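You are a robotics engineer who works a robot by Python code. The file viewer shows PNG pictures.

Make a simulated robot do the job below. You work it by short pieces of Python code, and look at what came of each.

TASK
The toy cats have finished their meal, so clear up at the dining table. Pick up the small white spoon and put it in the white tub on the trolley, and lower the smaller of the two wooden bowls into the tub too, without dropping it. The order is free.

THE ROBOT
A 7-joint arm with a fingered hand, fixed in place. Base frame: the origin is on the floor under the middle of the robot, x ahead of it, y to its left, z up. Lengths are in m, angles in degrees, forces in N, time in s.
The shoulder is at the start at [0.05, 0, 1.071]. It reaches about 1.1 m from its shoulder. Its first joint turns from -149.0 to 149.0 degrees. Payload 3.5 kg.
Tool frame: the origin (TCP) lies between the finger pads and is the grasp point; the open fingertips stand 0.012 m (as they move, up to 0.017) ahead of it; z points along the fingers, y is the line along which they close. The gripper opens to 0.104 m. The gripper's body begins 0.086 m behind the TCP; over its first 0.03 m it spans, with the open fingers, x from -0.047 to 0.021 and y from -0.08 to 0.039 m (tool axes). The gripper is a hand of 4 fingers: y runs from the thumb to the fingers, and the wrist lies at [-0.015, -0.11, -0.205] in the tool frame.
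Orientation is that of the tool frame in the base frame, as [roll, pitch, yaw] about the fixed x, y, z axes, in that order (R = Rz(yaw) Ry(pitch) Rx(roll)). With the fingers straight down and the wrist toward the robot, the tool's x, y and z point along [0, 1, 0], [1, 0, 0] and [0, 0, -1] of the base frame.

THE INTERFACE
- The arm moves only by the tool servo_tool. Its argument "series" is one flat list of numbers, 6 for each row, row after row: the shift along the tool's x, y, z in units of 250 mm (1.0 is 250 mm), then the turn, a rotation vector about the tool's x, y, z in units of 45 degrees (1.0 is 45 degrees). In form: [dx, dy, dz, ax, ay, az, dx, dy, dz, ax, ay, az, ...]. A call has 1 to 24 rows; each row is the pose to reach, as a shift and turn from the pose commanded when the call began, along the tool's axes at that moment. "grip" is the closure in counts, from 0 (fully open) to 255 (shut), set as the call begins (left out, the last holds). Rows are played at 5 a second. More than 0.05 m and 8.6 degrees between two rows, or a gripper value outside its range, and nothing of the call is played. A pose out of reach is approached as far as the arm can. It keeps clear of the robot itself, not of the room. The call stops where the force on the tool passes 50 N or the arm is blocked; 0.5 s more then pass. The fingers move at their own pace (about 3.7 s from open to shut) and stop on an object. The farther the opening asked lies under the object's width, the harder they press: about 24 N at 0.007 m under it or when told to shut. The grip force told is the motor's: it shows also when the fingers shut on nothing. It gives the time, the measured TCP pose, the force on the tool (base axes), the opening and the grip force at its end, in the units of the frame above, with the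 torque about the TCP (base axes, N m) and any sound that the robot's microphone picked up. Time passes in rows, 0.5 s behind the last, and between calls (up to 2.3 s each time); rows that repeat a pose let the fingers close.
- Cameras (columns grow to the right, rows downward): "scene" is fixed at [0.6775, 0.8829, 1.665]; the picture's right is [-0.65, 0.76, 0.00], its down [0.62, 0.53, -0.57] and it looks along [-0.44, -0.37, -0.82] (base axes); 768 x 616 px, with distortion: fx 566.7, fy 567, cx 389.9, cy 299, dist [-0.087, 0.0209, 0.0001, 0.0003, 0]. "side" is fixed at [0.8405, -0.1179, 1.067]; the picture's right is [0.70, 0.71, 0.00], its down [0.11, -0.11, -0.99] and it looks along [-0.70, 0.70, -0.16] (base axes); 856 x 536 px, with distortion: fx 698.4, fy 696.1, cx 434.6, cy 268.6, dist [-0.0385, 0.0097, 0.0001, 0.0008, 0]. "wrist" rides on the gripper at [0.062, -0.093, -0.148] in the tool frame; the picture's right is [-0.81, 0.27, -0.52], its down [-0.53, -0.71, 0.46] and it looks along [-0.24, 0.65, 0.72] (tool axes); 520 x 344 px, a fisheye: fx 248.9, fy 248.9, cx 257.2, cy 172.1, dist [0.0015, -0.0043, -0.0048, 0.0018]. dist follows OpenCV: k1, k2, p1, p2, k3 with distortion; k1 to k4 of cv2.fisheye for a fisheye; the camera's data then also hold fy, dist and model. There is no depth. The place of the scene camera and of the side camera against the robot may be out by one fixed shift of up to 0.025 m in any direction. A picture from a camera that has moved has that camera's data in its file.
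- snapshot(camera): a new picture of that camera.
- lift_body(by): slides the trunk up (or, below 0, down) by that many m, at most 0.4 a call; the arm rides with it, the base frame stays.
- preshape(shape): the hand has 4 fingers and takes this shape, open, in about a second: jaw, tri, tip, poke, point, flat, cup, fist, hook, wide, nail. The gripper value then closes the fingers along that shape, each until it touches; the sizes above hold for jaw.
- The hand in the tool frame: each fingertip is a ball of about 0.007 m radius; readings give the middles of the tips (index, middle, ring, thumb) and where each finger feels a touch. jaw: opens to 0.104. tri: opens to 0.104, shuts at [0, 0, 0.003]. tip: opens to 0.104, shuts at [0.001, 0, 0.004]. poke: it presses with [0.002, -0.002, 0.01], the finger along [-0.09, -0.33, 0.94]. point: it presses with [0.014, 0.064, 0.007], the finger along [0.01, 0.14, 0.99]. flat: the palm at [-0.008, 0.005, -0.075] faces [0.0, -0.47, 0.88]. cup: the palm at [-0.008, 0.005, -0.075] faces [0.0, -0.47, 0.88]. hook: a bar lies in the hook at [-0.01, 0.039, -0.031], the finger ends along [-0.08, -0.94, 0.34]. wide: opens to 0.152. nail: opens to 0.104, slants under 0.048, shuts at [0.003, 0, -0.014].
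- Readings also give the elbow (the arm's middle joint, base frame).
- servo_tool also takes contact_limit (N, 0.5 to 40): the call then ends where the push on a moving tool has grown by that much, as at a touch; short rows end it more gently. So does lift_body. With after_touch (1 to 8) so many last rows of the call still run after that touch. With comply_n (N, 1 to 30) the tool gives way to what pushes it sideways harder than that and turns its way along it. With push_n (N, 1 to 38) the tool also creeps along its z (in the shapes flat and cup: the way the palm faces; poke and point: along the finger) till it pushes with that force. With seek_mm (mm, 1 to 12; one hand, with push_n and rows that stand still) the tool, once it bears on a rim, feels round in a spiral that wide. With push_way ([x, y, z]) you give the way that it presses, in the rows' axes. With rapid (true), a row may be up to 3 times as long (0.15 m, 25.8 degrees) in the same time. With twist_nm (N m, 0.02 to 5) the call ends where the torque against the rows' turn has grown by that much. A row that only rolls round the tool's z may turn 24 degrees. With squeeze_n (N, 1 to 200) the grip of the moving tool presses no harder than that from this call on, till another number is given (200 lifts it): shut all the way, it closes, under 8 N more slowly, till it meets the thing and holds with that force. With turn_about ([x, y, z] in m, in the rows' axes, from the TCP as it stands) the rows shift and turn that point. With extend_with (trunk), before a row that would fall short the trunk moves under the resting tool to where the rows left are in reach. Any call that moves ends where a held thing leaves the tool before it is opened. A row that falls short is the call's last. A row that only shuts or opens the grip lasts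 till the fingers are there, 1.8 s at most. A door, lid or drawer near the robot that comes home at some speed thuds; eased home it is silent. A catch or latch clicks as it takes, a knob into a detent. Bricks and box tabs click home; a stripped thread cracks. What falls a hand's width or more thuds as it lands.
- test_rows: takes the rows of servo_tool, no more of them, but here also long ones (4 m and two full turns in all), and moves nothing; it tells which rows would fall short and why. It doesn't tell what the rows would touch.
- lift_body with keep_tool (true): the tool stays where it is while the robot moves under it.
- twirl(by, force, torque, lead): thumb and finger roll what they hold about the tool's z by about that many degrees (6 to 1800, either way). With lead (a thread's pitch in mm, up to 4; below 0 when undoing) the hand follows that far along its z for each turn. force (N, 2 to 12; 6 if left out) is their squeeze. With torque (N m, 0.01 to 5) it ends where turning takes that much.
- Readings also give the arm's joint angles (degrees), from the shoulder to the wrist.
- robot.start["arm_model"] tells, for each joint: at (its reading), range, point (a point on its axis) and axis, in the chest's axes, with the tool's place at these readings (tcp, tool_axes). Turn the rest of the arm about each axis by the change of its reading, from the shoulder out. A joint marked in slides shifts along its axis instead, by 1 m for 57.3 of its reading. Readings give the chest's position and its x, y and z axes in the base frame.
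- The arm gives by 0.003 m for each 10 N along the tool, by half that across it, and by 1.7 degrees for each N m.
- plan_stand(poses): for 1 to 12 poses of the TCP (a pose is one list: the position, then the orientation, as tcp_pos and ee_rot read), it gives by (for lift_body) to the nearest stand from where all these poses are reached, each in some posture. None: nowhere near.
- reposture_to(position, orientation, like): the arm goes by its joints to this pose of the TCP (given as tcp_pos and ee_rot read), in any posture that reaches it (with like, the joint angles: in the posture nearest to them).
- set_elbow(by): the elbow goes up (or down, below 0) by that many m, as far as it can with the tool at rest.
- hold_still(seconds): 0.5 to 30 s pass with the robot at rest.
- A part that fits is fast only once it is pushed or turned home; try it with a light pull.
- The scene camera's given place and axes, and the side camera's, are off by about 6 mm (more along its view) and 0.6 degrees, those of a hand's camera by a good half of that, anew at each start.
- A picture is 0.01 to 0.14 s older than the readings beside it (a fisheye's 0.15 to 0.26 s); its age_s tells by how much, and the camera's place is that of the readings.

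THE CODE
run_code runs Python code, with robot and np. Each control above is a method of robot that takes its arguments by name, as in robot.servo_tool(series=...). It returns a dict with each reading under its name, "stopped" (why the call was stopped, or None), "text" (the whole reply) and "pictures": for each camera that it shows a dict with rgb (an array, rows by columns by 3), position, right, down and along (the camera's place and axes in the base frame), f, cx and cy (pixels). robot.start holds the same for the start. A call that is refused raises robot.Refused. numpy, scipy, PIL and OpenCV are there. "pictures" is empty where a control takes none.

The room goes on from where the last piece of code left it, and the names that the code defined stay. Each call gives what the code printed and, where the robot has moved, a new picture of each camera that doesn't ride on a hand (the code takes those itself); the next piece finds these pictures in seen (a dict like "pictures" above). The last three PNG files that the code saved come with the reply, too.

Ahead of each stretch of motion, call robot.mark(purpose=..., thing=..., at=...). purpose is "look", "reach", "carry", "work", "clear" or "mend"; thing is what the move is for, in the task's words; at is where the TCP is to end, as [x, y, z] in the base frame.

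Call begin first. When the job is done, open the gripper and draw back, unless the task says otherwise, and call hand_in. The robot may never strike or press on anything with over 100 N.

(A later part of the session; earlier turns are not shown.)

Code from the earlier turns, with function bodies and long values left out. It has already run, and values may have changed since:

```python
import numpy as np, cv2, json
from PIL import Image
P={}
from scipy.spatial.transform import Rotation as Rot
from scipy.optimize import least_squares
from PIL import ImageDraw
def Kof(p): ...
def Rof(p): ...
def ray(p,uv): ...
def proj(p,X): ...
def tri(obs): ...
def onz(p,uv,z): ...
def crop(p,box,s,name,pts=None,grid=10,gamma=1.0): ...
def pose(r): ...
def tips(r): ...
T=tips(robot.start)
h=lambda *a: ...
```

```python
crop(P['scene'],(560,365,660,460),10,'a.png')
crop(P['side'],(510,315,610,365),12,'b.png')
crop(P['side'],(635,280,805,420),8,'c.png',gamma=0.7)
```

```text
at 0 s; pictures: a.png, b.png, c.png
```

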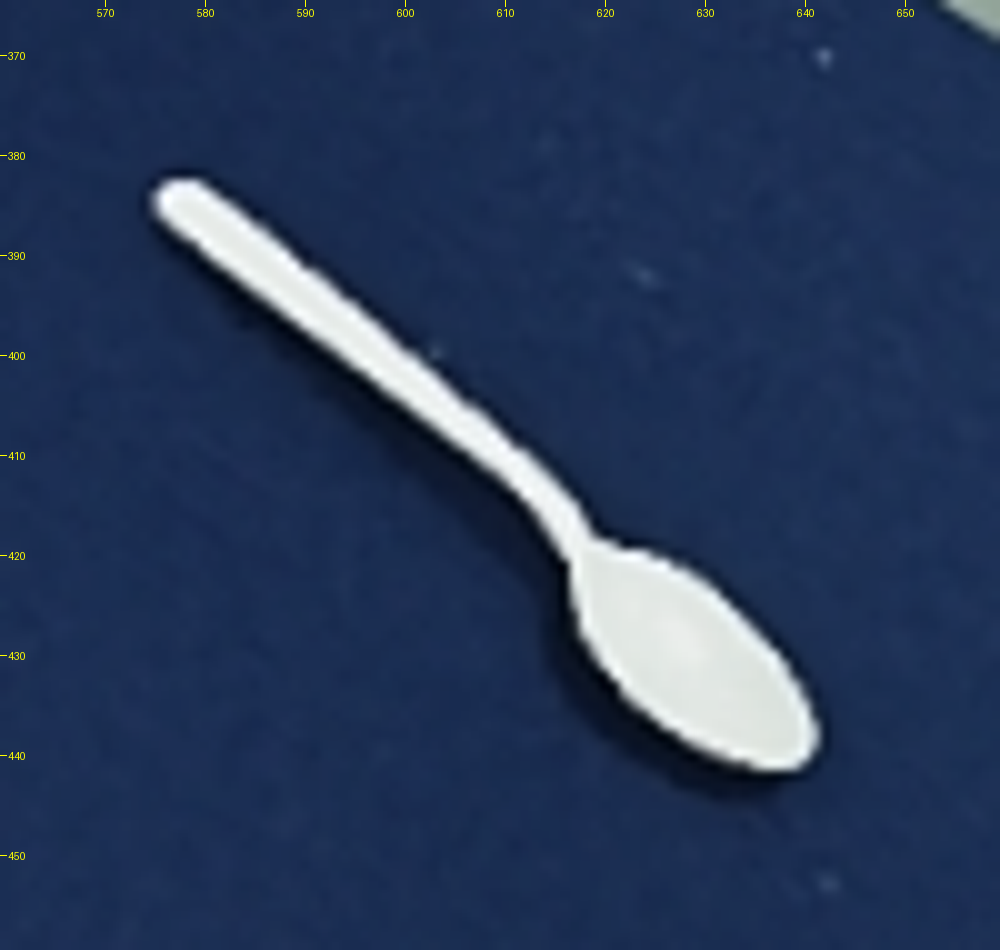

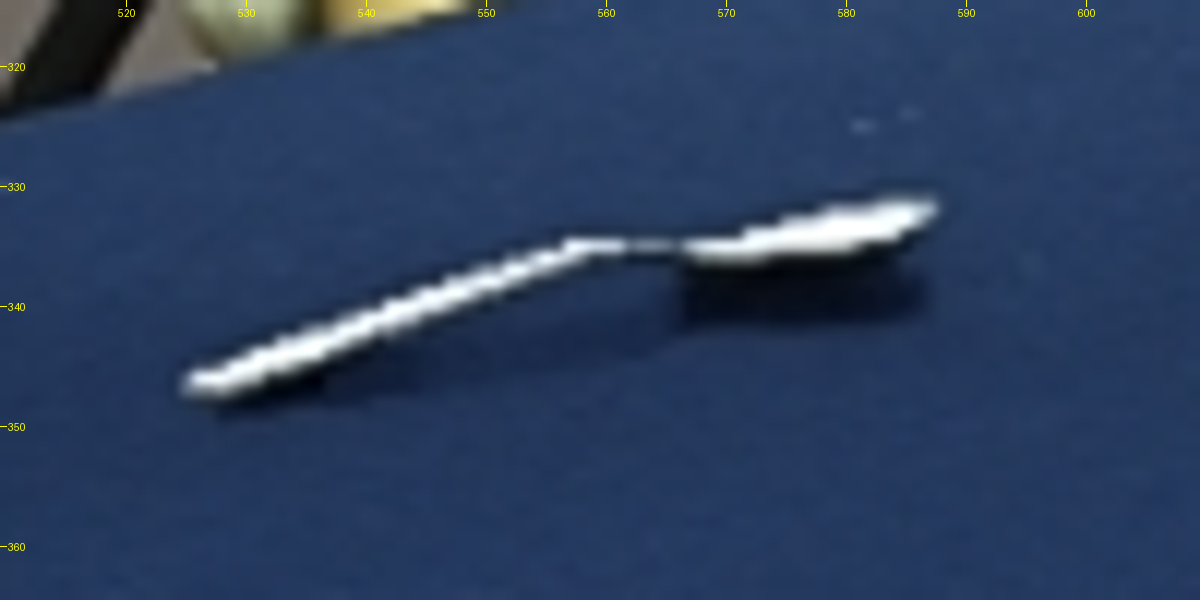

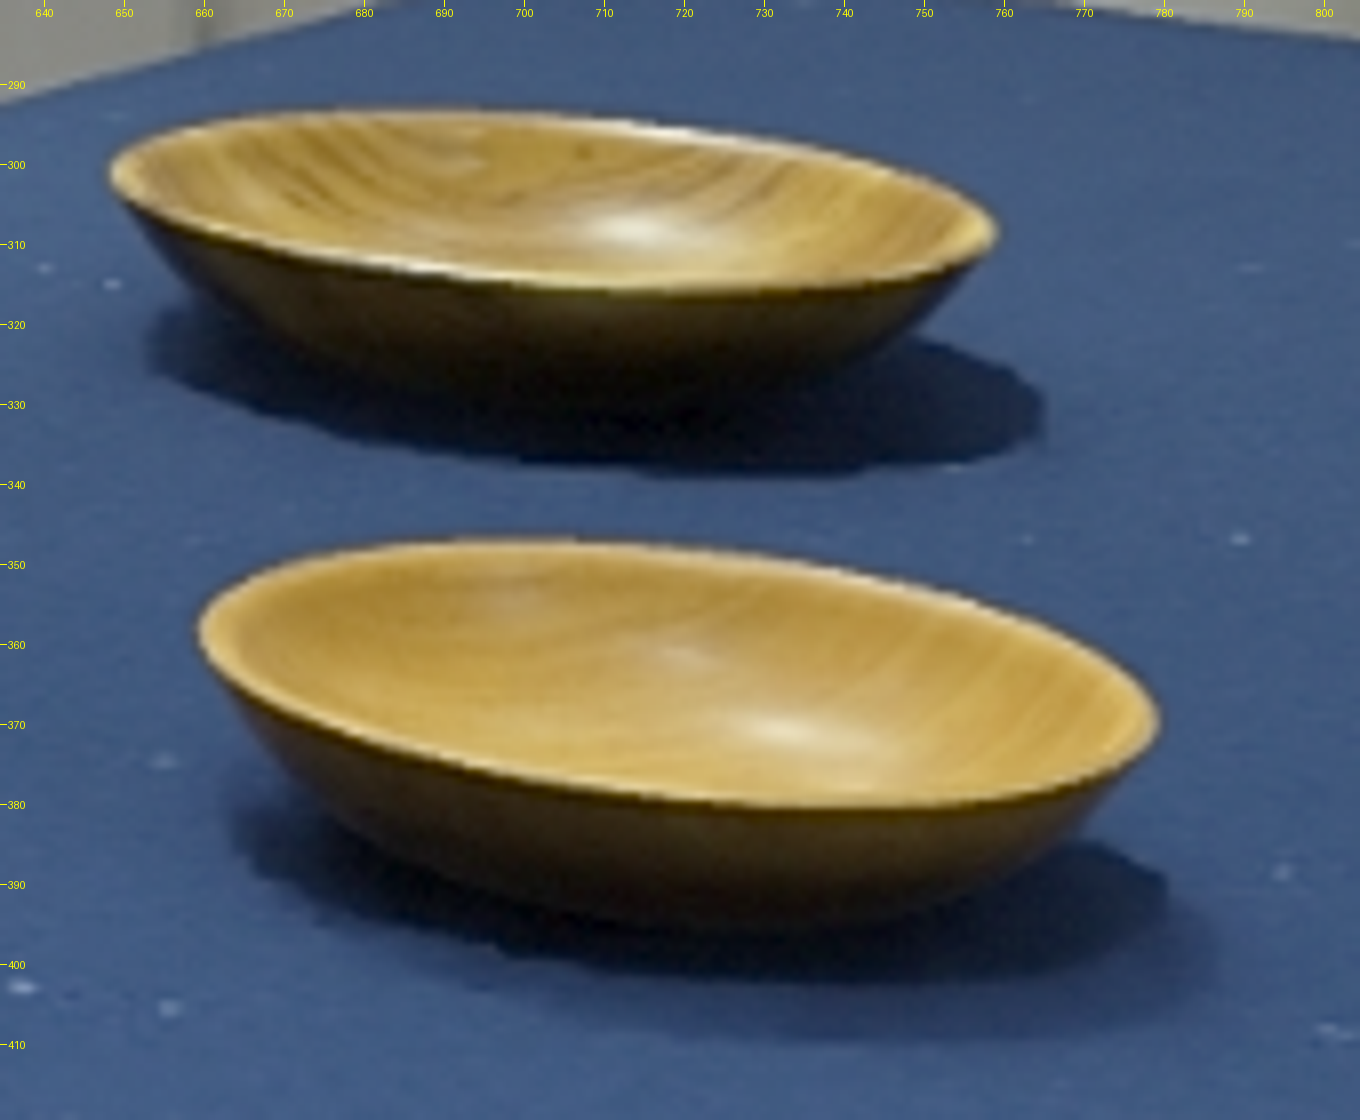

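```python
def cv_(x0,y0,s): return lambda X,Y:(x0+X/s-.5,y0+Y/s-.5)
A=cv_(150,300,5);B=cv_(340,420,4);C=cv_(0,110,6)
A2=cv_(560,365,10);B2=cv_(510,315,12);B3=cv_(635,280,8)
PIC={'scene':P['scene'],'side':P['side'],'w0':P['wrist']}
F={ # name: {cam:(uv)}
's1':{'scene':A(1086,162),'side':B(283,256)},
's2':{'scene':A(1372,374),'side':B(606,115)},
's3':{'scene':A(1151,613),'side':B(927,238)},
's4':{'scene':A(862,379),'side':B(609,412),'w0':C(174,885)},
'h1':{'scene':A(1105,252),'side':B(425,254)},
'h2':{'scene':A(1260,369),'side':B(598,174)},
'h3':{'scene':A(1130,506),'side':B(787,250)},
'h4':{'scene':A(975,382),'side':B(615,340),'w0':C(72,884)},
'b1':{'scene':A(1061,700),'side':B(1052,296)},
'b2':{'scene':A(979,791),'side':B(1186,349),'w0':C(52,461)},
'b3':{'scene':A(877,898),'side':B(1357,413),'w0':C(129,361)},
'p1':{'scene':A(1005,662),'side':B(1008,341),'w0':C(35,586)},
'p2':{'scene':A(803,493),'w0':C(213,753)},
'p3':{'scene':A(371,916),'w0':C(527,324)},
'p4':{'scene':A(573,1119),'w0':C(355,191)},
'p5':{'scene':A(289,834),'w0':C(607,386)},
'p6':{'scene':A(157,699),'w0':C(757,490)},
'p7':{'scene':A(587,310),'w0':C(468,956)},
'p8':{'scene':A(720,424),'w0':C(302,830)},
'p9':{'scene':A(697,210),'w0':C(395,1097)},
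'p10':{'scene':A(831,320),'w0':C(224,967),'side':B(498,456)},
'k1':{'scene':A(937,120),'w0':C(188,1239),'side':B(175,368)},
'k2':{'scene':A(846,201),'w0':C(246,1122),'side':B(299,439)},
'k3':{'scene':A(644,398),'w0':C(381,852)},
'sp_h':{'scene':A2(162,190),'side':B2(196,387)},
'sp_t':{'scene':A2(808,757),'side':B2(925,206)},
}
SIG={'sp_h':1.0,'sp_t':1.0,'k1':.8,'k2':.8}
a_=cv_(20,110,7);b_=cv_(280,30,6);c_=cv_(190,110,5)
KN=[('scene',T[0],a_(360,745),1.2),('scene',T[3],a_(820,424),1.2),
('side',T[3],b_(207,523),2),('side',T[0],b_(1000,478),3),('side',T[1],b_(872,487),3),('side',T[2],b_(738,432),2),
('w0',T[0],c_(397,264),1),('w0',T[1],c_(470,318),1)]
LEVEL=[['p%d'%i for i in range(1,11)],['s1','s2','s3','s4'],['h1','h2','h3','h4'],['b1','b2','b3'],['k1','k2','k3']]
def corr(p,kind,x):
    q=dict(p)
    R0=Rof(p)
    if kind in('scene','side'):
        i=3 if kind=='scene' else 9
        q['position']=p['position']+x[:3]+R0@x[i:i+3]
    else:
        i=15; q['position']=p['position']+R0@x[i:i+3]
    R=R0@Rot.from_rotvec(x[i+3:i+6]).as_matrix()
    q['right'],q['down'],q['along']=R.T
    return q
def BA(verbose=True):
    names=list(F)
    X0=np.array([tri([(PIC[c],uv) for c,uv in F[n].items()])[0] for n in names])
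    def res(v,det=False):
        x=v[:21];X=v[21:].reshape(-1,3);Q={c:corr(p,c,x) for c,p in PIC.items()};r=[];D=[]
        for c in Q:
            idx=[i for i,n in enumerate(names) if c in F[n]]
            if not idx: continue
            e=proj(Q[c],X[idx])-np.array([F[names[i]][c] for i in idx])
            r.append((e/np.array([SIG.get(names[i],.4) for i in idx])[:,None]).ravel())
            D+=[(names[i],c,e[j]) for j,i in enumerate(idx)]
        for c,Xk,uv,s in KN:
            e=proj(Q[c],Xk)[0]-uv; r.append(e/s); D.append(('known',c,e))
        for L in LEVEL:
            z=X[[names.index(n) for n in L],2]; r.append((z-z.mean())/0.0005)
        r.append(x[:3]/0.013)
        for i,k in((3,1),(9,1),(15,.55)):
            r.append(x[i:i+3]/(np.array([.0035,.0035,.006])*k)); r.append(x[i+3:i+6]/np.radians(.4*k))
        return D if det else np.concatenate(r)
    s=least_squares(res,np.r_[np.zeros(21),X0.ravel()],loss='soft_l1',f_scale=2,x_scale=0.01)
    x=s.x[:21];cov=np.linalg.inv(s.jac.T@s.jac);sd=np.sqrt(np.diag(cov))
    if verbose:
        print('cost',s.cost,'shift',x[:3]);
        for i in(3,9,15):print(x[i:i+3],np.degrees(x[i+3:i+6]))
        print([(n,c,np.round(e,1)) for n,c,e in res(s.x,True) if np.abs(e).max()>0.9])
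    return x,dict(zip(names,s.x[21:].reshape(-1,3))),dict(zip(names,sd[21:].reshape(-1,3)))
xc,XP,SD=BA()
for n in XP: print(n,XP[n],SD[n])
S=corr(P['scene'],'scene',xc);D=corr(P['side'],'side',xc)
for n,a,b in [('tub A',h(668,527),h(608,877)),('tub B',h(842,379),h(384,760)),('tub C',h(1063,508),h(706,683)),('tub D',h(897,690),h(963,758))]:
    print(n,*tri([(S,a),(D,b)]))
```

```text
cost 9.813785944551503 shift [-0.0185 -0.004  -0.0044]
[-0.0013 -0.0005 -0.0043] [ 0.418  -0.0893  0.0895]
[-0.0013  0.0014  0.0072] [-0.0434 -0.1365 -0.0288]
[-0.0005  0.      0.0031] [ 0.0713  0.0499 -0.0714]
[('known', 'scene', array([-1. ,  0.3])), ('known', 'side', array([-1.3,  1. ]))]
s1 [0.2158 0.4329 0.6597] [0.0028 0.0023 0.0036]
s2 [0.2162 0.586  0.6598] [0.0029 0.003  0.0037]
s3 [0.35   0.5856 0.6597] [0.0022 0.0029 0.0036]
s4 [0.3494 0.4328 0.6598] [0.002  0.0021 0.0035]
h1 [0.2433 0.4677 0.6582] [0.0026 0.0024 0.0036]
h2 [0.2432 0.5503 0.6582] [0.0027 0.0028 0.0037]
h3 [0.3217 0.5502 0.6582] [0.0023 0.0027 0.0036]
h4 [0.3214 0.4682 0.6582] [0.0022 0.0023 0.0036]
b1 [0.3974 0.5826 0.6579] [0.0021 0.0029 0.0035]
b2 [0.4425 0.5826 0.6575] [0.002  0.0028 0.0035]
b3 [0.4958 0.5824 0.6578] [0.0019 0.0028 0.0035]
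p1 [0.3993 0.5554 0.6541] [0.002  0.0027 0.0035]
p2 [0.3993 0.4481 0.6541] [0.002  0.0022 0.0035]
p3 [0.6206 0.4477 0.6541] [0.0019 0.0022 0.0035]
p4 [0.6209 0.5553 0.654 ] [0.002  0.0027 0.0035]
p5 [0.6203 0.4016 0.654 ] [0.0019 0.002  0.0035]
p6 [0.6202 0.3228 0.6541] [0.0018 0.0018 0.0035]
p7 [0.3984 0.3229 0.654 ] [0.0019 0.0017 0.0036]
p8 [0.399  0.4015 0.654 ] [0.0019 0.002  0.0035]
p9 [0.3364 0.3227 0.654 ] [0.0021 0.0018 0.0036]
p10 [0.3365 0.4016 0.6539] [0.0021 0.002  0.0035]
k1 [0.2391 0.3688 0.6549] [0.0027 0.0021 0.0036]
k2 [0.293  0.3675 0.6549] [0.0024 0.0021 0.0036]
k3 [0.4111 0.3705 0.6549] [0.0018 0.0019 0.0036]
sp_h [0.0829 0.8329 0.7325] [0.0045 0.0048 0.0044]
sp_t [0.1121 0.9768 0.7402] [0.0047 0.0058 0.0047]
tub A [0.1731 0.3065 0.7442] [0.0007255625314897078, 0.0007255625314898484]
tub B [-0.1143  0.3092  0.7464] [0.0009898398007711741, 0.0009898398007711492]
tub C [-0.1171  0.6066  0.7464] [0.0011660834717697871, 0.00116608347176962]
tub D [0.177  0.6078 0.7473] [0.00013536313230360053, 0.00013536313230369442]
at 0 s; pictures: none, as the robot has not moved
```

```python
from scipy import ndimage as ni
def edge_pts(p,c,r0,r1,angs):
    im=p['rgb'].astype(float)[:,:,0]; out=[]
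    for a in angs:
        rr=np.arange(r0,r1,.1); u=c[0]+rr*np.cos(a); v=c[1]+rr*np.sin(a)
        ok=(u<im.shape[1]-1)&(v<im.shape[0]-1)&(u>0)&(v>0)
        g=ni.map_coordinates(im,[v[ok],u[ok]],order=1)
        k=np.where(g<85)[0]
        if len(k) and k[0]>0: out.append((u[k[0]],v[k[0]]))
    return np.array(out)
e1=edge_pts(S,(491,535),40,65,np.radians(np.arange(0,360,10)))
e2=edge_pts(S,(752,575),45,75,np.radians(np.arange(140,285,5)))
d1=[B3(*q) for q in [(198,630),(250,578),(350,549),(520,537),(700,547),(900,577),(1050,624),(1130,672),(1160,720),(1120,770),(1000,801),(850,810),(700,804),(500,778),(350,737),(250,690)]]
d2=[B3(*q) for q in [(109,175),(150,140),(250,117),(430,108),(650,121),(850,153),(960,192),(998,232),(950,267),(800,290),(650,293),(450,280),(250,247),(150,212)]]
def fitrim(obs,x0):
    def res(v): return np.array([ (np.linalg.norm(onz(p,uv,v[2])[:2]-v[:2])-v[3])*w for p,pts,w in obs for uv in pts])*1000
    s=least_squares(res,x0,loss='soft_l1',x_scale=.01); return s.x,np.abs(s.fun).mean()
b1,e=fitrim([(S,e1,1),(D,d1,.5)],[.41,.87,.77,.085]);print(b1,e)
b2,e=fitrim([(S,e2,1),(D,d2,.5)],[.2,1.25,.77,.1]);print(b2,e)
# specks on the cloth
def specks(p,thr=14):
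    im=p['rgb'].astype(float);g=im[:,:,:2].mean(2)
    bg=ni.median_filter(g,9); m=ni.median_filter(im,(9,9,1))
    blue=ni.binary_erosion((m[:,:,2]>m[:,:,0]*1.7)&(m[:,:,2]>55),iterations=4)
    d=ni.gaussian_filter(g-bg,.6)*blue
    lab,n=ni.label(d>thr*.5); out=[]
    for i in range(1,n+1):
        k=lab==i
        if d[k].max()>thr: 
            y,x=ni.center_of_mass(d*k); out.append((x,y,d[k].max()))
    return np.array(out)
ss=specks(S,12);sd_=specks(D,10);print(len(ss),len(sd_))
M=[]
for a in ss:
    for b in sd_:
        X,e=tri([(S,a[:2]),(D,b[:2])])
        if e[0]<.0015 and abs(X[2]-.731)<.006: print(a,b,X,e[0]);M.append((a[:2],b[:2],X))
print('neck',tri([(S,A2(505,462)),(D,B2(578,246))]), tri([(S,A2(582,548)),(D,B2(690,247))]))
for uv in [h(1068,582),h(524,1200),h(1535,885)]: print(onz(S,uv,.731))
th=np.radians(np.arange(0,360,6))
circ=lambda c,r,z:np.c_[c[0]+r*np.cos(th),c[1]+r*np.sin(th),z+0*th]
crop(S,(425,470,560,605),8,'a.png',proj(S,np.r_[circ(b1,b1[3],b1[2])]))
```

```text
[0.4102 0.8647 0.7665 0.0818] 0.6009860151042419
[0.2229 1.2268 0.7724 0.1069] 0.9647218241778713
27 26
[523.4478 313.179   28.2799] [435.     358.      10.0506] [0.0145 0.6743 0.7314] 0.0010760118078652788
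[560.6066 341.1306  24.5155] [473.2571 349.      18.4425] [0.0204 0.7641 0.7298] 0.00013168567816705833
[642.0516 370.2016  30.4653] [509.0732 329.9986  21.7668] [-0.0244  0.9169  0.7295] 0.0001518163851655604
[497.9636 393.1237  26.4447] [541.0965 374.      16.0971] [0.1903 0.7332 0.7292] 9.212408004440996e-05
[456.9094 399.8431  35.7878] [553.0762 389.9791  12.3525] [0.2489 0.6838 0.7292] 0.0003785137331210367
[468.2834 408.0338  25.0923] [563.5875 385.8054  18.1582] [0.2491 0.7092 0.7297] 0.00011821801441915402
[491.8649 426.7138  31.4195] [585.2783 378.7285  17.797 ] [0.2514 0.7621 0.7292] 0.0002814312777251712
[692.252  443.4654  33.7193] [581.4589 325.      12.3012] [0.0511 1.0532 0.7292] 0.0002047686292755903
[513.0935 453.7126  25.0339] [614.4782 373.      16.3911] [0.2683 0.8181 0.7294] 3.5751613910035905e-06
[391.0802 458.2063  20.9153] [646.6098 422.5386  43.0953] [0.4082 0.6636 0.7293] 0.00044819081163805603
[434.0173 459.1393  54.6694] [637.2195 402.9132  37.2785] [0.3627 0.7203 0.7294] 0.00012119979073156402
[548.9918 466.998   28.5193] [623.0622 362.3376  12.5335] [0.2485 0.8781 0.7296] 0.0003389108984880228
[429.9513 472.499   38.2366] [655.847  405.5143  17.5096] [0.3854 0.7294 0.7293] 4.833908402740236e-05
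[399.5595 526.5176  23.1185] [734.7215 421.2919  19.2184] [0.4857 0.7471 0.7292] 4.5528812460068815e-05
[324.1837 533.41    36.6968] [780.671  460.5518  27.252 ] [0.5715 0.6634 0.7298] 0.0002421025654364171
[435.4271 597.586   28.443 ] [801.3798 408.4991  14.4667] [0.5313 0.8552 0.7296] 9.90471450493045e-05
[392.7513 609.6577  44.4498] [836.3741 426.8724  29.0943] [0.5852 0.8171 0.7293] 1.483744324681845e-05
neck (array([0.0967, 0.9082, 0.7427]), [0.0005214865357726751, 0.0005214865357726546]) (array([0.1027, 0.9274, 0.7408]), [0.0006207181201005954, 0.0006207181201004854])
[-0.0478  0.6597  0.731 ]
[0.7036 0.6602 0.731 ]
[-0.0372  1.1594  0.731 ]
at 0 s; pictures: a.png
```

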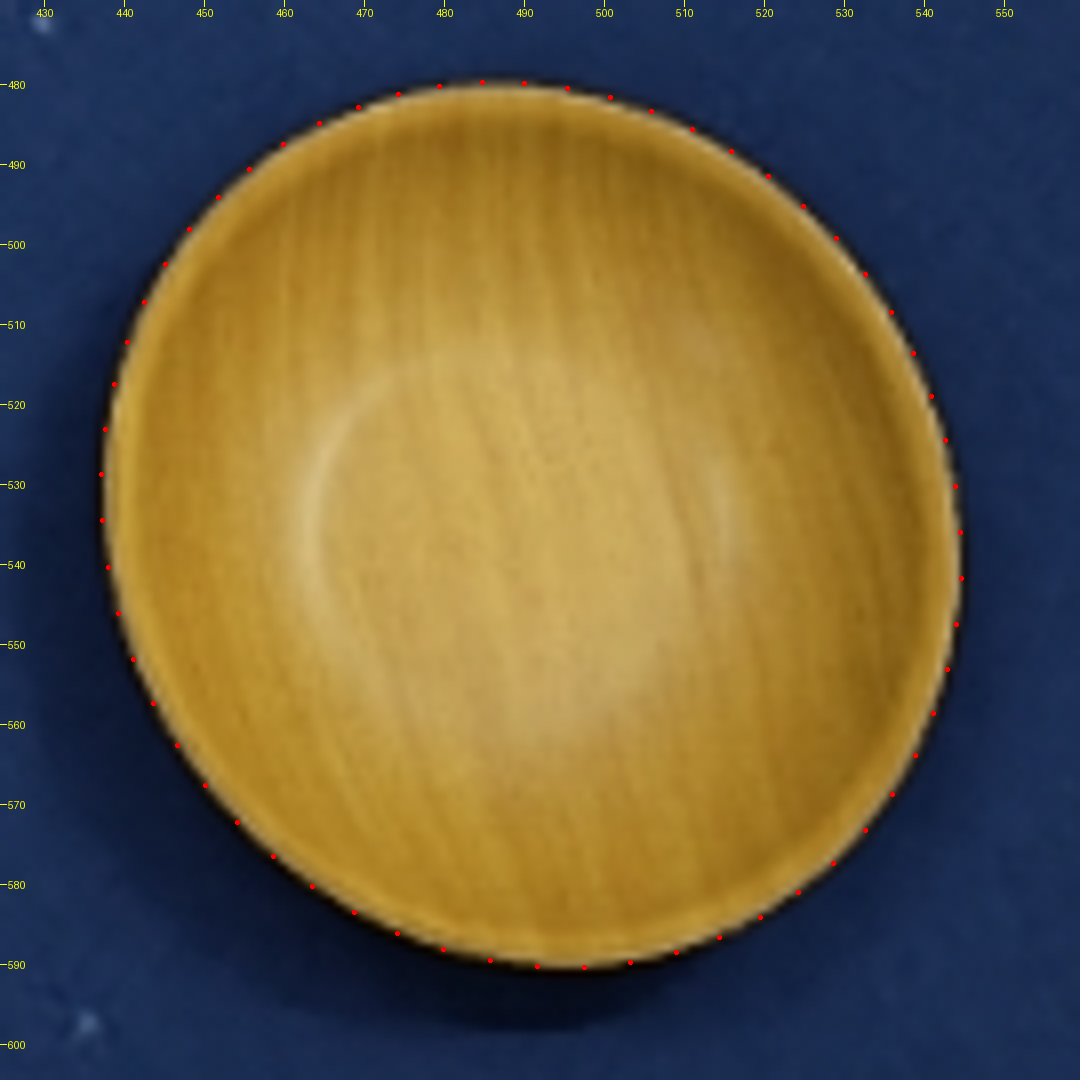

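```python
for i,(a,b,X) in enumerate(M[1:]):
    F['t%d'%i]={'scene':tuple(a),'side':tuple(b)}
LEVEL.append(['t%d'%i for i in range(len(M)-1)])
xc,XP,SD=BA(); S=corr(P['scene'],'scene',xc);D=corr(P['side'],'side',xc)
ZT=np.mean([XP[n][2] for n in LEVEL[-1]]);print('table',ZT,XP['sp_h'],XP['sp_t'])
print('cat nose',tri([(S,h(1457,598)),(D,h(919,550))]))
print('cat eye',tri([(S,h(1449,550)),(D,h(888,518))]))
print('tub floor far corner',tri([(S,h(1022,547)),(D,h(708,786))]))
for uv in [h(845,442),h(1022,547)]: print(onz(S,uv,.657))
print('platform corner',tri([(S,h(620,325)),(D,h(380,555))]))
# spoon outline
im=S['rgb'].astype(float)[:,:,0]
hs,ht=XP['sp_h'],XP['sp_t'];u=(ht-hs);u[2]=0;u/=np.linalg.norm(u);n=np.array([u[1],-u[0],0]);print(u,np.degrees(np.arctan2(n[1],n[0])))
imd=D['rgb'].astype(float)[:,:,0]
for s in np.arange(0.005,.145,.01):
    zz=np.arange(.722,.755,.0002);q=proj(D,[np.r_[(hs+u*s)[:2],z] for z in zz]);g=np.clip(ni.map_coordinates(imd,[q[:,1],q[:,0]],order=1)-60,0,None);z=(g*zz).sum()/g.sum()
    tt=np.arange(-.025,.025,.0002);q=proj(S,[np.r_[(hs+u*s+n*t)[:2],z] for t in tt]);g=ni.map_coordinates(im,[q[:,1],q[:,0]],order=1)>150
    print(round(s,3),'h',round(z-ZT,4),'w',round(g.sum()*.0002,4),'c',round(tt[g].mean(),4))
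AM=robot.start['arm_model']
def fk(q,chest=np.array([-0.0011,0.0011,1.0704])):
    R=np.eye(3);t=np.zeros(3)
    for i in range(7):
        d=q[i]-AM['at'][i];ax=np.array(AM['axis'][i]);pt=np.array(AM['point'][i])
        if AM['slides'][i]: t=t+R@ax*d/57.3
        else:
            Ri=Rot.from_rotvec(ax/np.linalg.norm(ax)*np.radians(d)).as_matrix(); t=t+R@(pt-Ri@pt);R=R@Ri
    return R@np.array(AM['tcp'])+t+chest,R@np.array(AM['tool_axes']).T
def ik(p,R,q0):
    def res(v):
        q=np.r_[v[:3],v[2:]];a,b=fk(q);return np.r_[(a-p)*5,Rot.from_matrix(b@R.T).as_rotvec()]
    v=least_squares(res,np.r_[q0[:3],q0[4:]]).x;return np.r_[v[:3],v[2:]]
def ori(az,tilt=0,lean=0):
    a=np.radians(az);y=np.array([np.cos(a),np.sin(a),0]);z=np.array([0,0,-1.]);x=np.cross(y,z)
    return np.c_[x,y,z]@Rot.from_euler('y',lean,degrees=True).as_matrix()@Rot.from_euler('x',tilt,degrees=True).as_matrix()
q0=np.array(AM['at'])
def rows_of(poses,p0,R0):
    return [float(v) for p,R in poses for v in np.r_[R0.T@(p-p0)/.25,np.degrees(Rot.from_matrix(R0.T@R).as_rotvec())/45]]
p0,R0=pose(robot.start)
g=hs+u*.07;g[2]=ZT+.013
for lean in(0,8,10,12,14):
    R=ori(-11.5,0,lean);print(lean,R[:,2],ik(g,R,np.array([-90,85,13,13,30,-80,0])))
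    print(robot.test_rows(series=rows_of([(g,R)],p0,R0))['text'])
```

```text
cost 12.034596662238453 shift [-0.0184 -0.0045 -0.0042]
[-0.0013 -0.001  -0.0044] [ 0.3743 -0.0626  0.096 ]
[-0.0009  0.0017  0.0072] [-0.0348 -0.1414 -0.0185]
[-0.0006 -0.      0.0031] [ 0.0507  0.0622 -0.07  ]
[('known', 'scene', array([-1. ,  0.4])), ('known', 'side', array([-1.5,  1. ]))]
table 0.7292468574968212 [0.0828 0.8331 0.7324] [0.112 0.977 0.74 ]
cat nose (array([-0.2145,  0.9754,  0.81  ]), [0.0009062096858199058, 0.0009062096858199523])
cat eye (array([-0.2292,  0.9438,  0.8461]), [0.000658171100244761, 0.0006581711002446525])
tub floor far corner (array([-0.0965,  0.5836,  0.6684]), [0.005962509626902788, 0.005962509626902792])
[-0.108   0.3237  0.657 ]
[-0.1118  0.5763  0.657 ]
platform corner (array([0.1184, 0.21  , 0.933 ]), [0.003989267115845903, 0.00398926711584605])
[0.1989 0.98   0.    ] -11.470916913519401
0.005 h 0.0041 w 0.0102 c -0.0002
0.015 h 0.0058 w 0.011 c -0.0002
0.025 h 0.0068 w 0.0104 c -0.0005
0.035 h 0.0085 w 0.01 c -0.0007
0.045 h 0.0099 w 0.0094 c -0.0008
0.055 h 0.0113 w 0.0082 c -0.0008
0.065 h 0.0124 w 0.007 c -0.0008
0.075 h 0.0135 w 0.0066 c -0.001
0.085 h 0.0127 w 0.0066 c -0.0018
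0.095 h 0.0113 w 0.0072 c 0.0001
0.105 h 0.0095 w 0.0196 c 0.0003
0.115 h 0.0094 w 0.0266 c 0.0002
0.125 h 0.0091 w 0.0264 c 0.0003
0.135 h 0.0089 w 0.0214 c -0.0004
0 [ 0.  0. -1.] [-94.027   82.2375  14.8785  14.8785 -35.526  -93.0061 107.0519]
would fall short: row 1 (row 1: joint 3, 4 at its end (1 is at the shoulder); short by 0.049 m and 1.0 degrees; no clear posture reaches the last pose from here; with extend_with the robot looks for a place from which the rows are in reach)
fingertips at the last pose, as now bent (base frame): [[0.155, 0.894, 0.738], [0.152, 0.878, 0.737], [0.149, 0.861, 0.741], [0.039, 0.912, 0.739]]
8 [ 0.0277  0.1364 -0.9903] [-94.5203  81.7416  14.1188  14.1188 -37.6208 -86.8885 112.5618]
would fall short: row 1 (row 1: joint 3, 4 at its end (1 is at the shoulder); short by 0.843 m and 13.0 degrees; no clear posture reaches the last pose from here; it does with the tool turned by [25.0, 16.0, 3.0] degrees about the base axes; with extend_with the robot looks for a place from which the rows are in reach)
fingertips at the last pose, as now bent (base frame): [[0.155, 0.895, 0.739], [0.152, 0.878, 0.735], [0.149, 0.861, 0.737], [0.039, 0.912, 0.739]]
10 [ 0.0346  0.1702 -0.9848] [-94.6464  81.5747  13.9351  13.9351 -38.2488 -85.3663 114.0096]
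would fall short: row 1 (row 1: joint 3, 4 at its end (1 is at the shoulder); short by 0.843 m and 15.0 degrees; no clear posture reaches the last pose from here; it does with the tool turned by [25.0, 16.0, 4.0] degrees about the base axes; with extend_with the robot looks for a place from which the rows are in reach)
fingertips at the last pose, as now bent (base frame): [[0.155, 0.895, 0.739], [0.152, 0.878, 0.735], [0.149, 0.861, 0.736], [0.039, 0.912, 0.739]]
12 [ 0.0415  0.2037 -0.9781] [-94.7733  81.3903  13.7545  13.7545 -38.9216 -83.8498 115.4904]
would fall short: row 1 (row 1: joint 3, 4 at its end (1 is at the shoulder); short by 0.843 m and 16.0 degrees; the last pose is in reach with the trunk moved by -0.15 m; with extend_with the robot looks for a place from which the rows are in reach)
fingertips at the last pose, as now bent (base frame): [[0.155, 0.895, 0.739], [0.152, 0.879, 0.735], [0.149, 0.861, 0.735], [0.039, 0.912, 0.739]]
14 [ 0.0482  0.2371 -0.9703] [-94.9009  81.1883  13.5771  13.5771 -39.6411 -82.3407 117.0066]
would fall short: row 1 (row 1: joint 3, 4 at its end (1 is at the shoulder); short by 0.855 m and 17.0 degrees; the last pose is in reach with the trunk moved by -0.05 m; with extend_with the robot looks for a place from which the rows are in reach)
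fingertips at the last pose, as now bent (base frame): [[0.155, 0.895, 0.739], [0.153, 0.879, 0.734], [0.149, 0.862, 0.734], [0.039, 0.912, 0.739]]
at 0 s; pictures: scene, side
```

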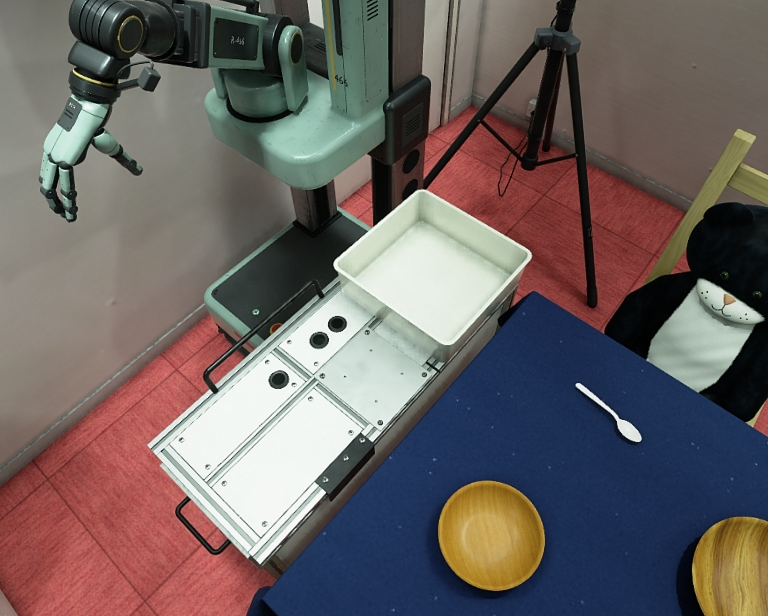

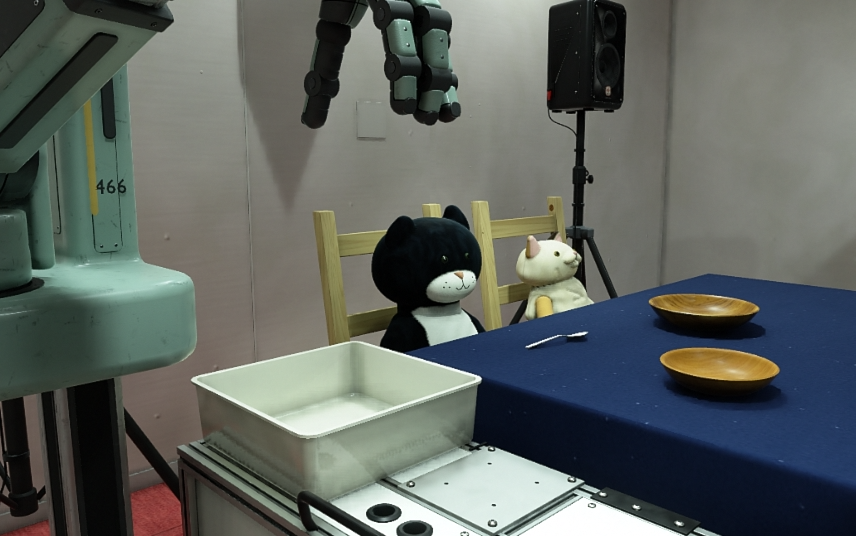

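```python
from scipy.spatial.transform import Slerp
from math import comb
def bez(C,t):
    C=np.array(C,float);n=len(C)-1;t=np.atleast_1d(t)
    return sum(comb(n,i)*((1-t)**(n-i)*t**i)[:,None]*C[i] for i in range(n+1))
def prof(n,a=.25,b=.3):
    t=(np.arange(n)+.5)/n;v=np.minimum(1,np.minimum(t/a if a else 1,(1-t)/b if b else 1))*np.ones(n);v=np.sin(v*np.pi/2);return np.cumsum(v)/v.sum()
def path(C,Ra,Rb,n,a=.25,b=.3,r0=0,r1=1):
    t=np.linspace(0,1,400);X=bez(C,t);L=np.r_[0,np.cumsum(np.linalg.norm(np.diff(X,axis=0),axis=1))]
    s=np.clip(prof(n,a,b),0,1);Pp=bez(C,np.interp(s*L[-1],L,t))
    Rs=Slerp([0,1],Rot.from_matrix([Ra,Rb]))(np.clip((s-r0)/(r1-r0),0,1)).as_matrix()
    return list(zip(Pp,Rs))
def steps(ps,p,R):
    a=[(p,R)]+ps
    return max(np.linalg.norm(a[i+1][0]-a[i][0]) for i in range(len(ps))),max(np.degrees(Rot.from_matrix(a[i][1].T@a[i+1][1]).magnitude()) for i in range(len(ps)))
for az,tilt,lean in[(-11.5,0,10),(-11.5,0,12),(-11.5,0,14),(-11.5,0,16),(-11.5,0,18),(-5,0,10),(0,0,10),(-11.5,15,10)]:
    R=ori(az,tilt,lean);pre=g-R[:,2]*.06
    ps=path([p0,[.45,.45,1.05],[.12,.78,.93],pre],R0,R,22)+[(g,R)]
    print(az,tilt,lean,steps(ps[:-1],p0,R0),ik(g,R,np.array([-90,85,13,13,-30,-80,100])))
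    print(robot.test_rows(series=rows_of(ps,p0,R0))['text'])
```

```text
-11.5 0 10 (np.float64(0.050579852103027415), np.float64(0.8603235857861578)) [-94.6464  81.5747  13.9351  13.9351 -38.2488 -85.3663 114.0096]
would fall short: row 23 (row 23: joint 3, 4 at its end (1 is at the shoulder); short by 0.031 m and 0.0 degrees; no clear posture reaches the last pose from here; it does with the tool turned by [25.0, 16.0, 4.0] degrees about the base axes; with extend_with the robot looks for a place from which the rows are in reach)
fingertips at the last pose, as now bent (base frame): [[0.155, 0.895, 0.739], [0.152, 0.878, 0.735], [0.149, 0.861, 0.736], [0.039, 0.912, 0.739]]
-11.5 0 12 (np.float64(0.05051632068210374), np.float64(0.9381017683928349)) [-94.7733  81.3903  13.7545  13.7545 -38.9216 -83.8498 115.4904]
would fall short: row 23 (row 23: joint 3, 4 at its end (1 is at the shoulder); short by 0.011 m and 0.0 degrees; the last pose is in reach with the trunk moved by -0.15 m; with extend_with the robot looks for a place from which the rows are in reach)
fingertips at the last pose, as now bent (base frame): [[0.155, 0.895, 0.739], [0.152, 0.879, 0.735], [0.149, 0.861, 0.735], [0.039, 0.912, 0.739]]
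-11.5 0 14 (np.float64(0.050455879829944414), np.float64(1.022535402122764)) [-94.9009  81.1883  13.5771  13.5771 -39.6411 -82.3407 117.0066]
every row is in reach
fingertips at the last pose, as now bent (base frame): [[0.155, 0.895, 0.739], [0.153, 0.879, 0.734], [0.149, 0.862, 0.734], [0.039, 0.912, 0.739]]
-11.5 0 16 (np.float64(0.05039852167889039), np.float64(1.112109571038207)) [-95.0289  80.9688  13.4034  13.4034 -40.4089 -80.8407 118.5609]
every row is in reach
fingertips at the last pose, as now bent (base frame): [[0.155, 0.895, 0.74], [0.153, 0.879, 0.734], [0.149, 0.862, 0.733], [0.039, 0.912, 0.739]]
-11.5 0 18 (np.float64(0.050344528341729894), np.float64(1.2056790278202332)) [-95.1572  80.7316  13.2336  13.2336 -41.2271 -79.3518 120.1559]
every row is in reach
fingertips at the last pose, as now bent (base frame): [[0.155, 0.895, 0.74], [0.153, 0.879, 0.734], [0.149, 0.862, 0.732], [0.039, 0.912, 0.739]]
-5 0 10 (np.float64(0.050544201803109916), np.float64(0.6291059224837086)) [-94.4622  81.4459  13.5531  13.5531 -38.6287 -81.1554 108.874 ]
every row is in reach
fingertips at the last pose, as now bent (base frame): [[0.155, 0.901, 0.739], [0.155, 0.885, 0.735], [0.153, 0.867, 0.736], [0.038, 0.906, 0.739]]
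0 0 10 (np.float64(0.050520572931168996), np.float64(0.561692537899743)) [-94.2476  81.3469  13.2672  13.2672 -38.6706 -77.8585 104.8398]
every row is in reach
fingertips at the last pose, as now bent (base frame): [[0.155, 0.907, 0.739], [0.156, 0.89, 0.735], [0.156, 0.873, 0.736], [0.038, 0.9, 0.739]]
-11.5 15 10 (np.float64(0.05016144710594599), np.float64(1.1671954445375057)) [-91.0708  82.7978  13.3487  13.3487 -24.1129 -79.1171 108.3599]
every row is in reach
fingertips at the last pose, as now bent (base frame): [[0.153, 0.898, 0.724], [0.15, 0.882, 0.72], [0.148, 0.864, 0.721], [0.04, 0.909, 0.754]]
at 0 s; pictures: scene, side
```

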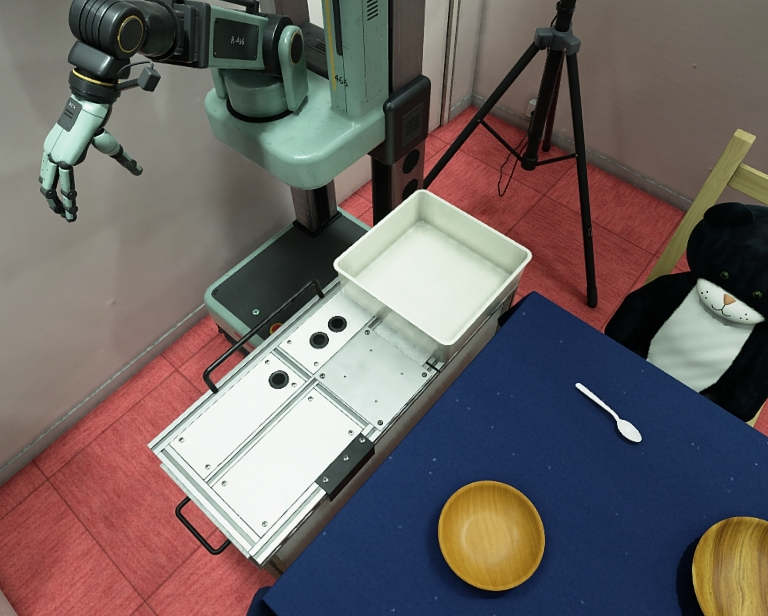

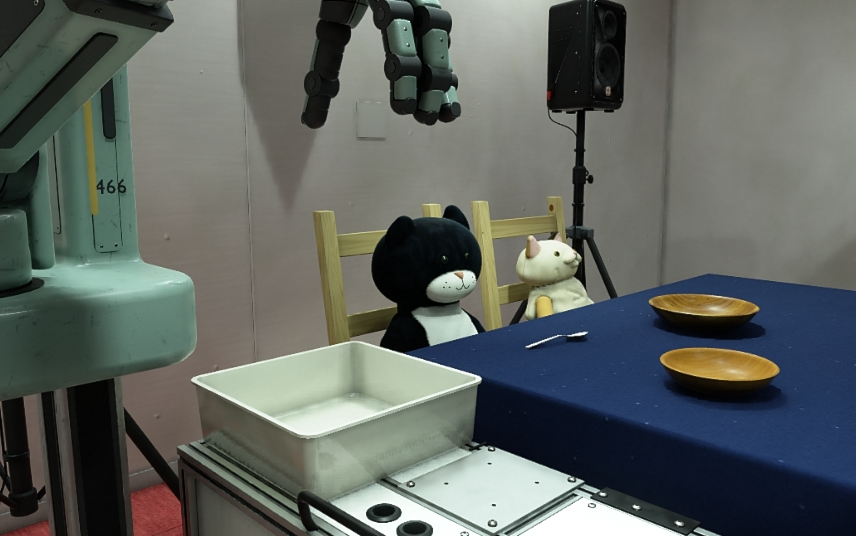

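```python
b1,e=fitrim([(S,e1,1),(D,d1,.5)],[.41,.87,.77,.085]);print(b1,e)
# tangent condition: every silhouette ray must stay outside the profile r(z)
sil=[B3(*q) for q in [(215,668),(245,712),(285,765),(330,815),(400,862),(500,898),(620,925),(750,935),(880,922),(980,890),(1050,850),(1090,812),(1125,770)]]
zz=np.arange(0,.04,.004)
Rr=np.array([[np.linalg.norm(onz(D,uv,ZT+z)[:2]-b1[:2]) for z in zz] for uv in sil])
print(zz);print(Rr);print(Rr.min(0))
for az in(-45,-60,-75,-90,-112):
  for tilt in(38,45):
    d=np.array([np.cos(np.radians(az)),np.sin(np.radians(az)),0])
    print(az,tilt,'grasp',ik(np.r_[b1[:2],ZT+.028]+d*.07,ori(az,tilt),np.array([-65,85,12,12,0,-90,140])).round(0),'place',ik(np.array([0,.49,.687])+d*.07,ori(az,tilt),np.array([-85,65,1,1,0,-70,140])).round(1))
crop(S,(325,180,540,375),6,'a.png',gamma=2.5)
crop(D,(180,330,495,510),4,'b.png',gamma=1.3,grid=20)
```

```text
[0.4102 0.8647 0.7663 0.0819] 0.6034485036741821
[0.    0.004 0.008 0.012 0.016 0.02  0.024 0.028 0.032 0.036]
[[0.1284 0.1176 0.1076 0.0985 0.0908 0.0846 0.0805 0.0787 0.0794 0.0825]
 [0.1018 0.0928 0.085  0.0788 0.0747 0.0729 0.0737 0.077  0.0824 0.0896]
 [0.0749 0.0693 0.066  0.0653 0.0673 0.0717 0.0781 0.0861 0.0954 0.1054]
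 [0.0571 0.0571 0.0599 0.0652 0.0724 0.0811 0.0908 0.1012 0.1122 0.1235]
 [0.0476 0.0538 0.062  0.0715 0.0818 0.0927 0.104  0.1156 0.1274 0.1393]
 [0.0429 0.0533 0.0644 0.076  0.0878 0.0998 0.1118 0.124  0.1362 0.1484]
 [0.0424 0.0547 0.067  0.0793 0.0917 0.104  0.1164 0.1287 0.141  0.1534]
 [0.0426 0.0542 0.066  0.078  0.0902 0.1023 0.1146 0.1268 0.1391 0.1514]
 [0.0447 0.052  0.061  0.0711 0.0819 0.0932 0.1048 0.1165 0.1285 0.1405]
 [0.0554 0.0557 0.0588 0.0644 0.0719 0.0808 0.0907 0.1013 0.1123 0.1237]
 [0.0754 0.07   0.0668 0.0661 0.0682 0.0726 0.079  0.087  0.0962 0.1062]
 [0.0967 0.0882 0.0811 0.0758 0.0727 0.0721 0.074  0.0783 0.0846 0.0924]
 [0.1235 0.1129 0.1031 0.0944 0.0871 0.0815 0.0781 0.0771 0.0786 0.0825]]
[0.0424 0.052  0.0588 0.0644 0.0673 0.0717 0.0737 0.077  0.0786 0.0825]
-45 38 grasp [-61.  85.  14.  14.   1. -84. 106.] place [-87.5  69.    0.9   0.9   0.8 -68.3 132.3]
-45 45 grasp [-59.  84.  14.  14.   8. -82. 104.] place [-84.5  67.2   0.5   0.5   6.9 -62.3 126.5]
-60 38 grasp [-62.  84.  13.  13.   1. -84. 122.] place [-91.2  68.3   0.5   0.5   0.5 -67.4 151. ]
-60 45 grasp [-61.  84.  13.  13.   7. -80. 120.] place [-89.1  66.1  -0.1  -0.1   4.7 -59.4 146.9]
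-75 38 grasp [-64.  84.  13.  13.   1. -84. 139.] place [-95.4  68.    0.3   0.3   0.2 -67.  170.3]
-75 45 grasp [-62.  84.  12.  12.   5. -78. 136.] place [-94.6  65.6  -0.3  -0.3   1.7 -57.7 168.8]
-90 38 grasp [-65.  84.  12.  12.   0. -83. 155.] place [-99.6  68.2   0.4   0.4  -0.2 -67.2 189.7]
-90 45 grasp [-65.  84.  12.  12.   3. -76. 154.] place [-100.4   65.8   -0.2   -0.2   -1.7  -58.   191.2]
-112 38 grasp [-68.  84.  12.  12.  -0. -83. 180.] place [-104.8   69.2    1.     1.    -0.7  -68.5  217.1]
-112 45 grasp [-68.  84.  12.  12.  -0. -76. 180.] place [-107.3   67.3    0.5    0.5   -5.8  -61.3  221.8]
at 0 s; pictures: a.png, b.png
```

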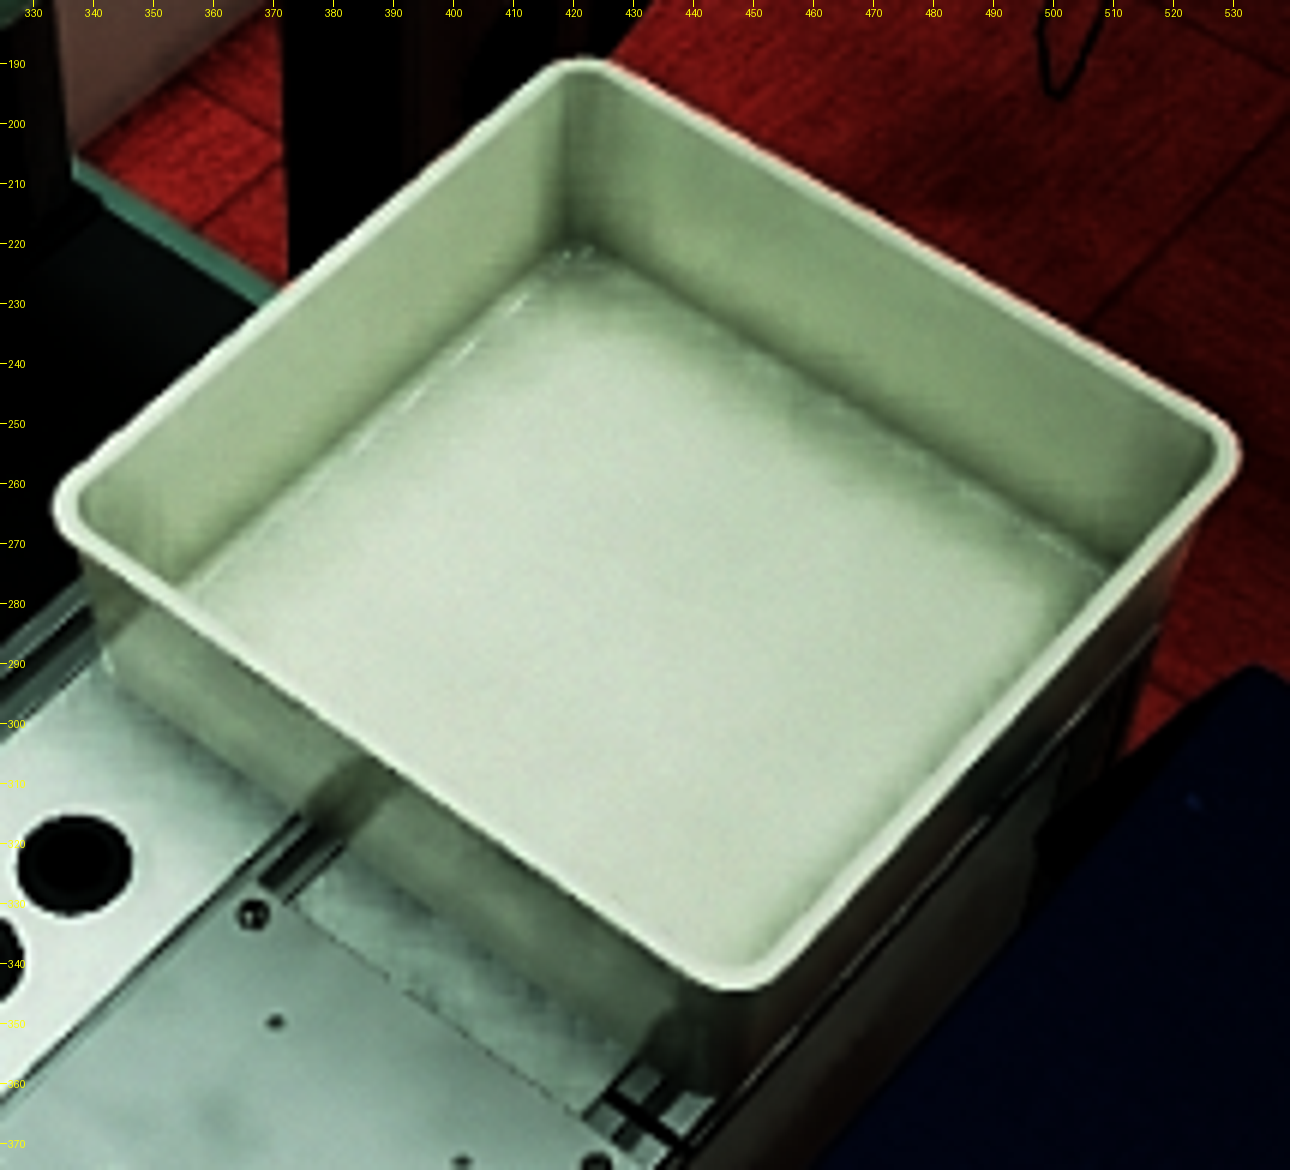

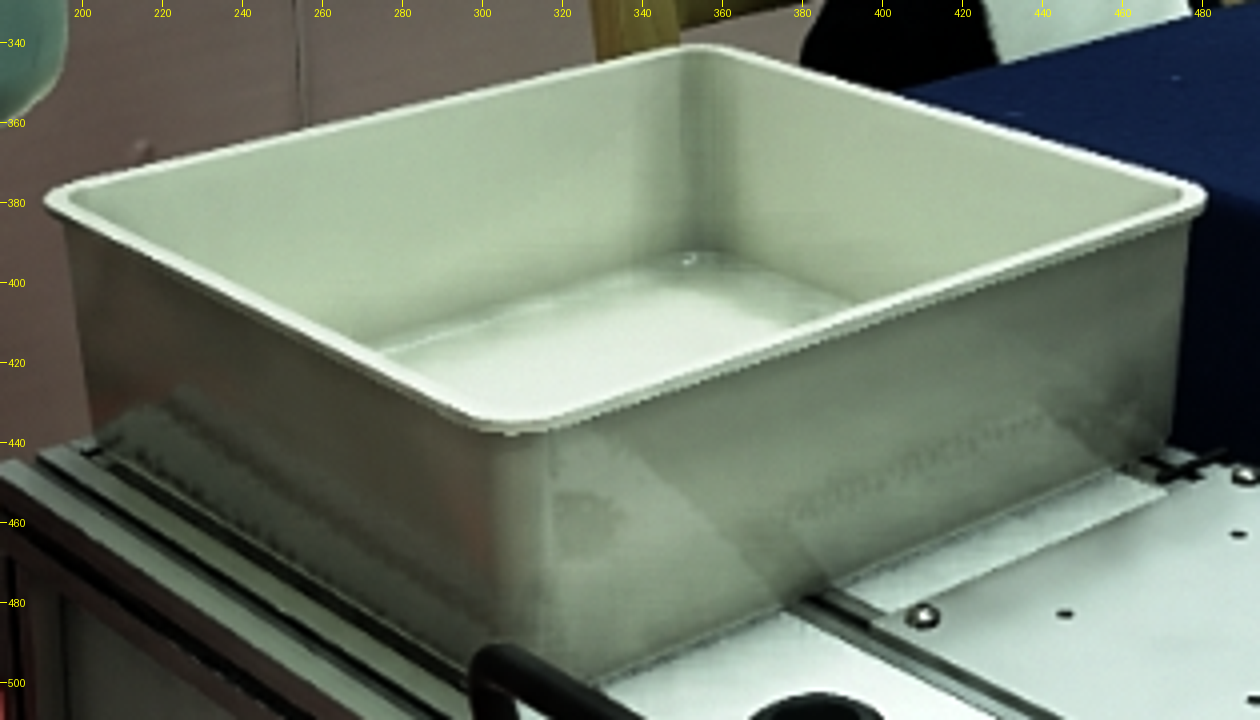

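```python
A3=cv_(325,180,6);B4=cv_(180,330,4)
print('inner rim');
for q in [(110,472),(520,106),(640,90),(1190,415),(1190,488),(790,925),(690,952),(110,545)]: print(onz(S,A3(*q),.7465))
print('floor edge')
for q in [(220,552),(520,275),(640,262),(1090,545)]: print(onz(S,A3(*q),.660))
print('outer foot')
for q in [(120,462),(450,670),(620,680),(1100,475)]: print(onz(D,B4(*q),.655))
def dirv(az): return np.array([np.cos(np.radians(az)),np.sin(np.radians(az)),0])
for az,tilt,c in[(-45,42,(-.005,.495)),(-45,48,(-.005,.495)),(-35,45,(-.005,.495))]:
    R=ori(az,tilt);e_=np.r_[c,.683]+dirv(az)*.07
    ps=path([p0,[.55,.55,1.05],[.2,.55,.95],e_+[0,0,.12]],R0,R,18)+[(e_+[0,0,z],R) for z in(.09,.06,.03,0)]+[(e_-R[:,2]*.025,R),(e_-R[:,2]*.025+[0,0,.1],R)]
    print(az,tilt,[round(ik(*q,np.array([-85,65,1,1,0,-70,140]))[2],2) for q in ps[-8:]]);print(robot.test_rows(series=rows_of(ps,p0,R0))['text'])
```

```text
inner rim
[0.1514 0.3125 0.7465]
[-0.0808  0.308   0.7465]
[-0.1172  0.3375  0.7465]
[-0.1159  0.5863  0.7465]
[-0.0875  0.6044  0.7465]
[0.1472 0.6043 0.7465]
[0.1757 0.5862 0.7465]
[0.1751 0.3347 0.7465]
floor edge
[0.105  0.3173 0.66  ]
[-0.0768  0.3144  0.66  ]
[-0.1134  0.3466  0.66  ]
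[-0.1098  0.5647  0.66  ]
outer foot
[-0.0798  0.3143  0.655 ]
[0.1353 0.3122 0.655 ]
[0.1763 0.3454 0.655 ]
[0.1728 0.5575 0.655 ]
-45 42 [np.float64(0.07), np.float64(-0.05), np.float64(0.08), np.float64(0.26), np.float64(0.5), np.float64(0.8), np.float64(0.32), np.float64(-0.35)]
would fall short: row 17, 18, 19, 22, 24 (row 17: joint 3, 4 at its end (1 is at the shoulder); short by 0.011 m and 1.0 degrees; the last pose is in reach with the trunk moved by 0.1 m; with extend_with the robot looks for a place from which the rows are in reach)
fingertips at the last pose, as now bent (base frame): [[0.09, 0.407, 0.76], [0.078, 0.395, 0.759], [0.067, 0.381, 0.762], [0.024, 0.464, 0.839]]
-45 48 [np.float64(-0.33), np.float64(-0.45), np.float64(-0.31), np.float64(-0.11), np.float64(0.16), np.float64(0.48), np.float64(-0.01), np.float64(-0.76)]
would fall short: row 16, 17, 18, 19, 20, 21, 22, 23, 24 (row 16: joint 3, 4 at its end (1 is at the shoulder); short by 0.013 m and 1.0 degrees; the last pose is in reach with the trunk moved by -0.25 m; with extend_with the robot looks for a place from which the rows are in reach)
fingertips at the last pose, as now bent (base frame): [[0.088, 0.409, 0.754], [0.076, 0.397, 0.753], [0.066, 0.383, 0.755], [0.029, 0.46, 0.842]]
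-35 45 [np.float64(0.37), np.float64(0.27), np.float64(0.39), np.float64(0.58), np.float64(0.82), np.float64(1.12), np.float64(0.72), np.float64(0.05)]
would fall short: row 22, 24 (row 22: the arm would meet the robot's body; short by 0.005 m and 0.0 degrees; the last pose is in reach with the trunk moved by 0.05 m; with extend_with the robot looks for a place from which the rows are in reach)
fingertips at the last pose, as now bent (base frame): [[0.102, 0.426, 0.757], [0.092, 0.412, 0.756], [0.085, 0.396, 0.758], [0.031, 0.468, 0.84]]
at 0 s; pictures: scene, side
```

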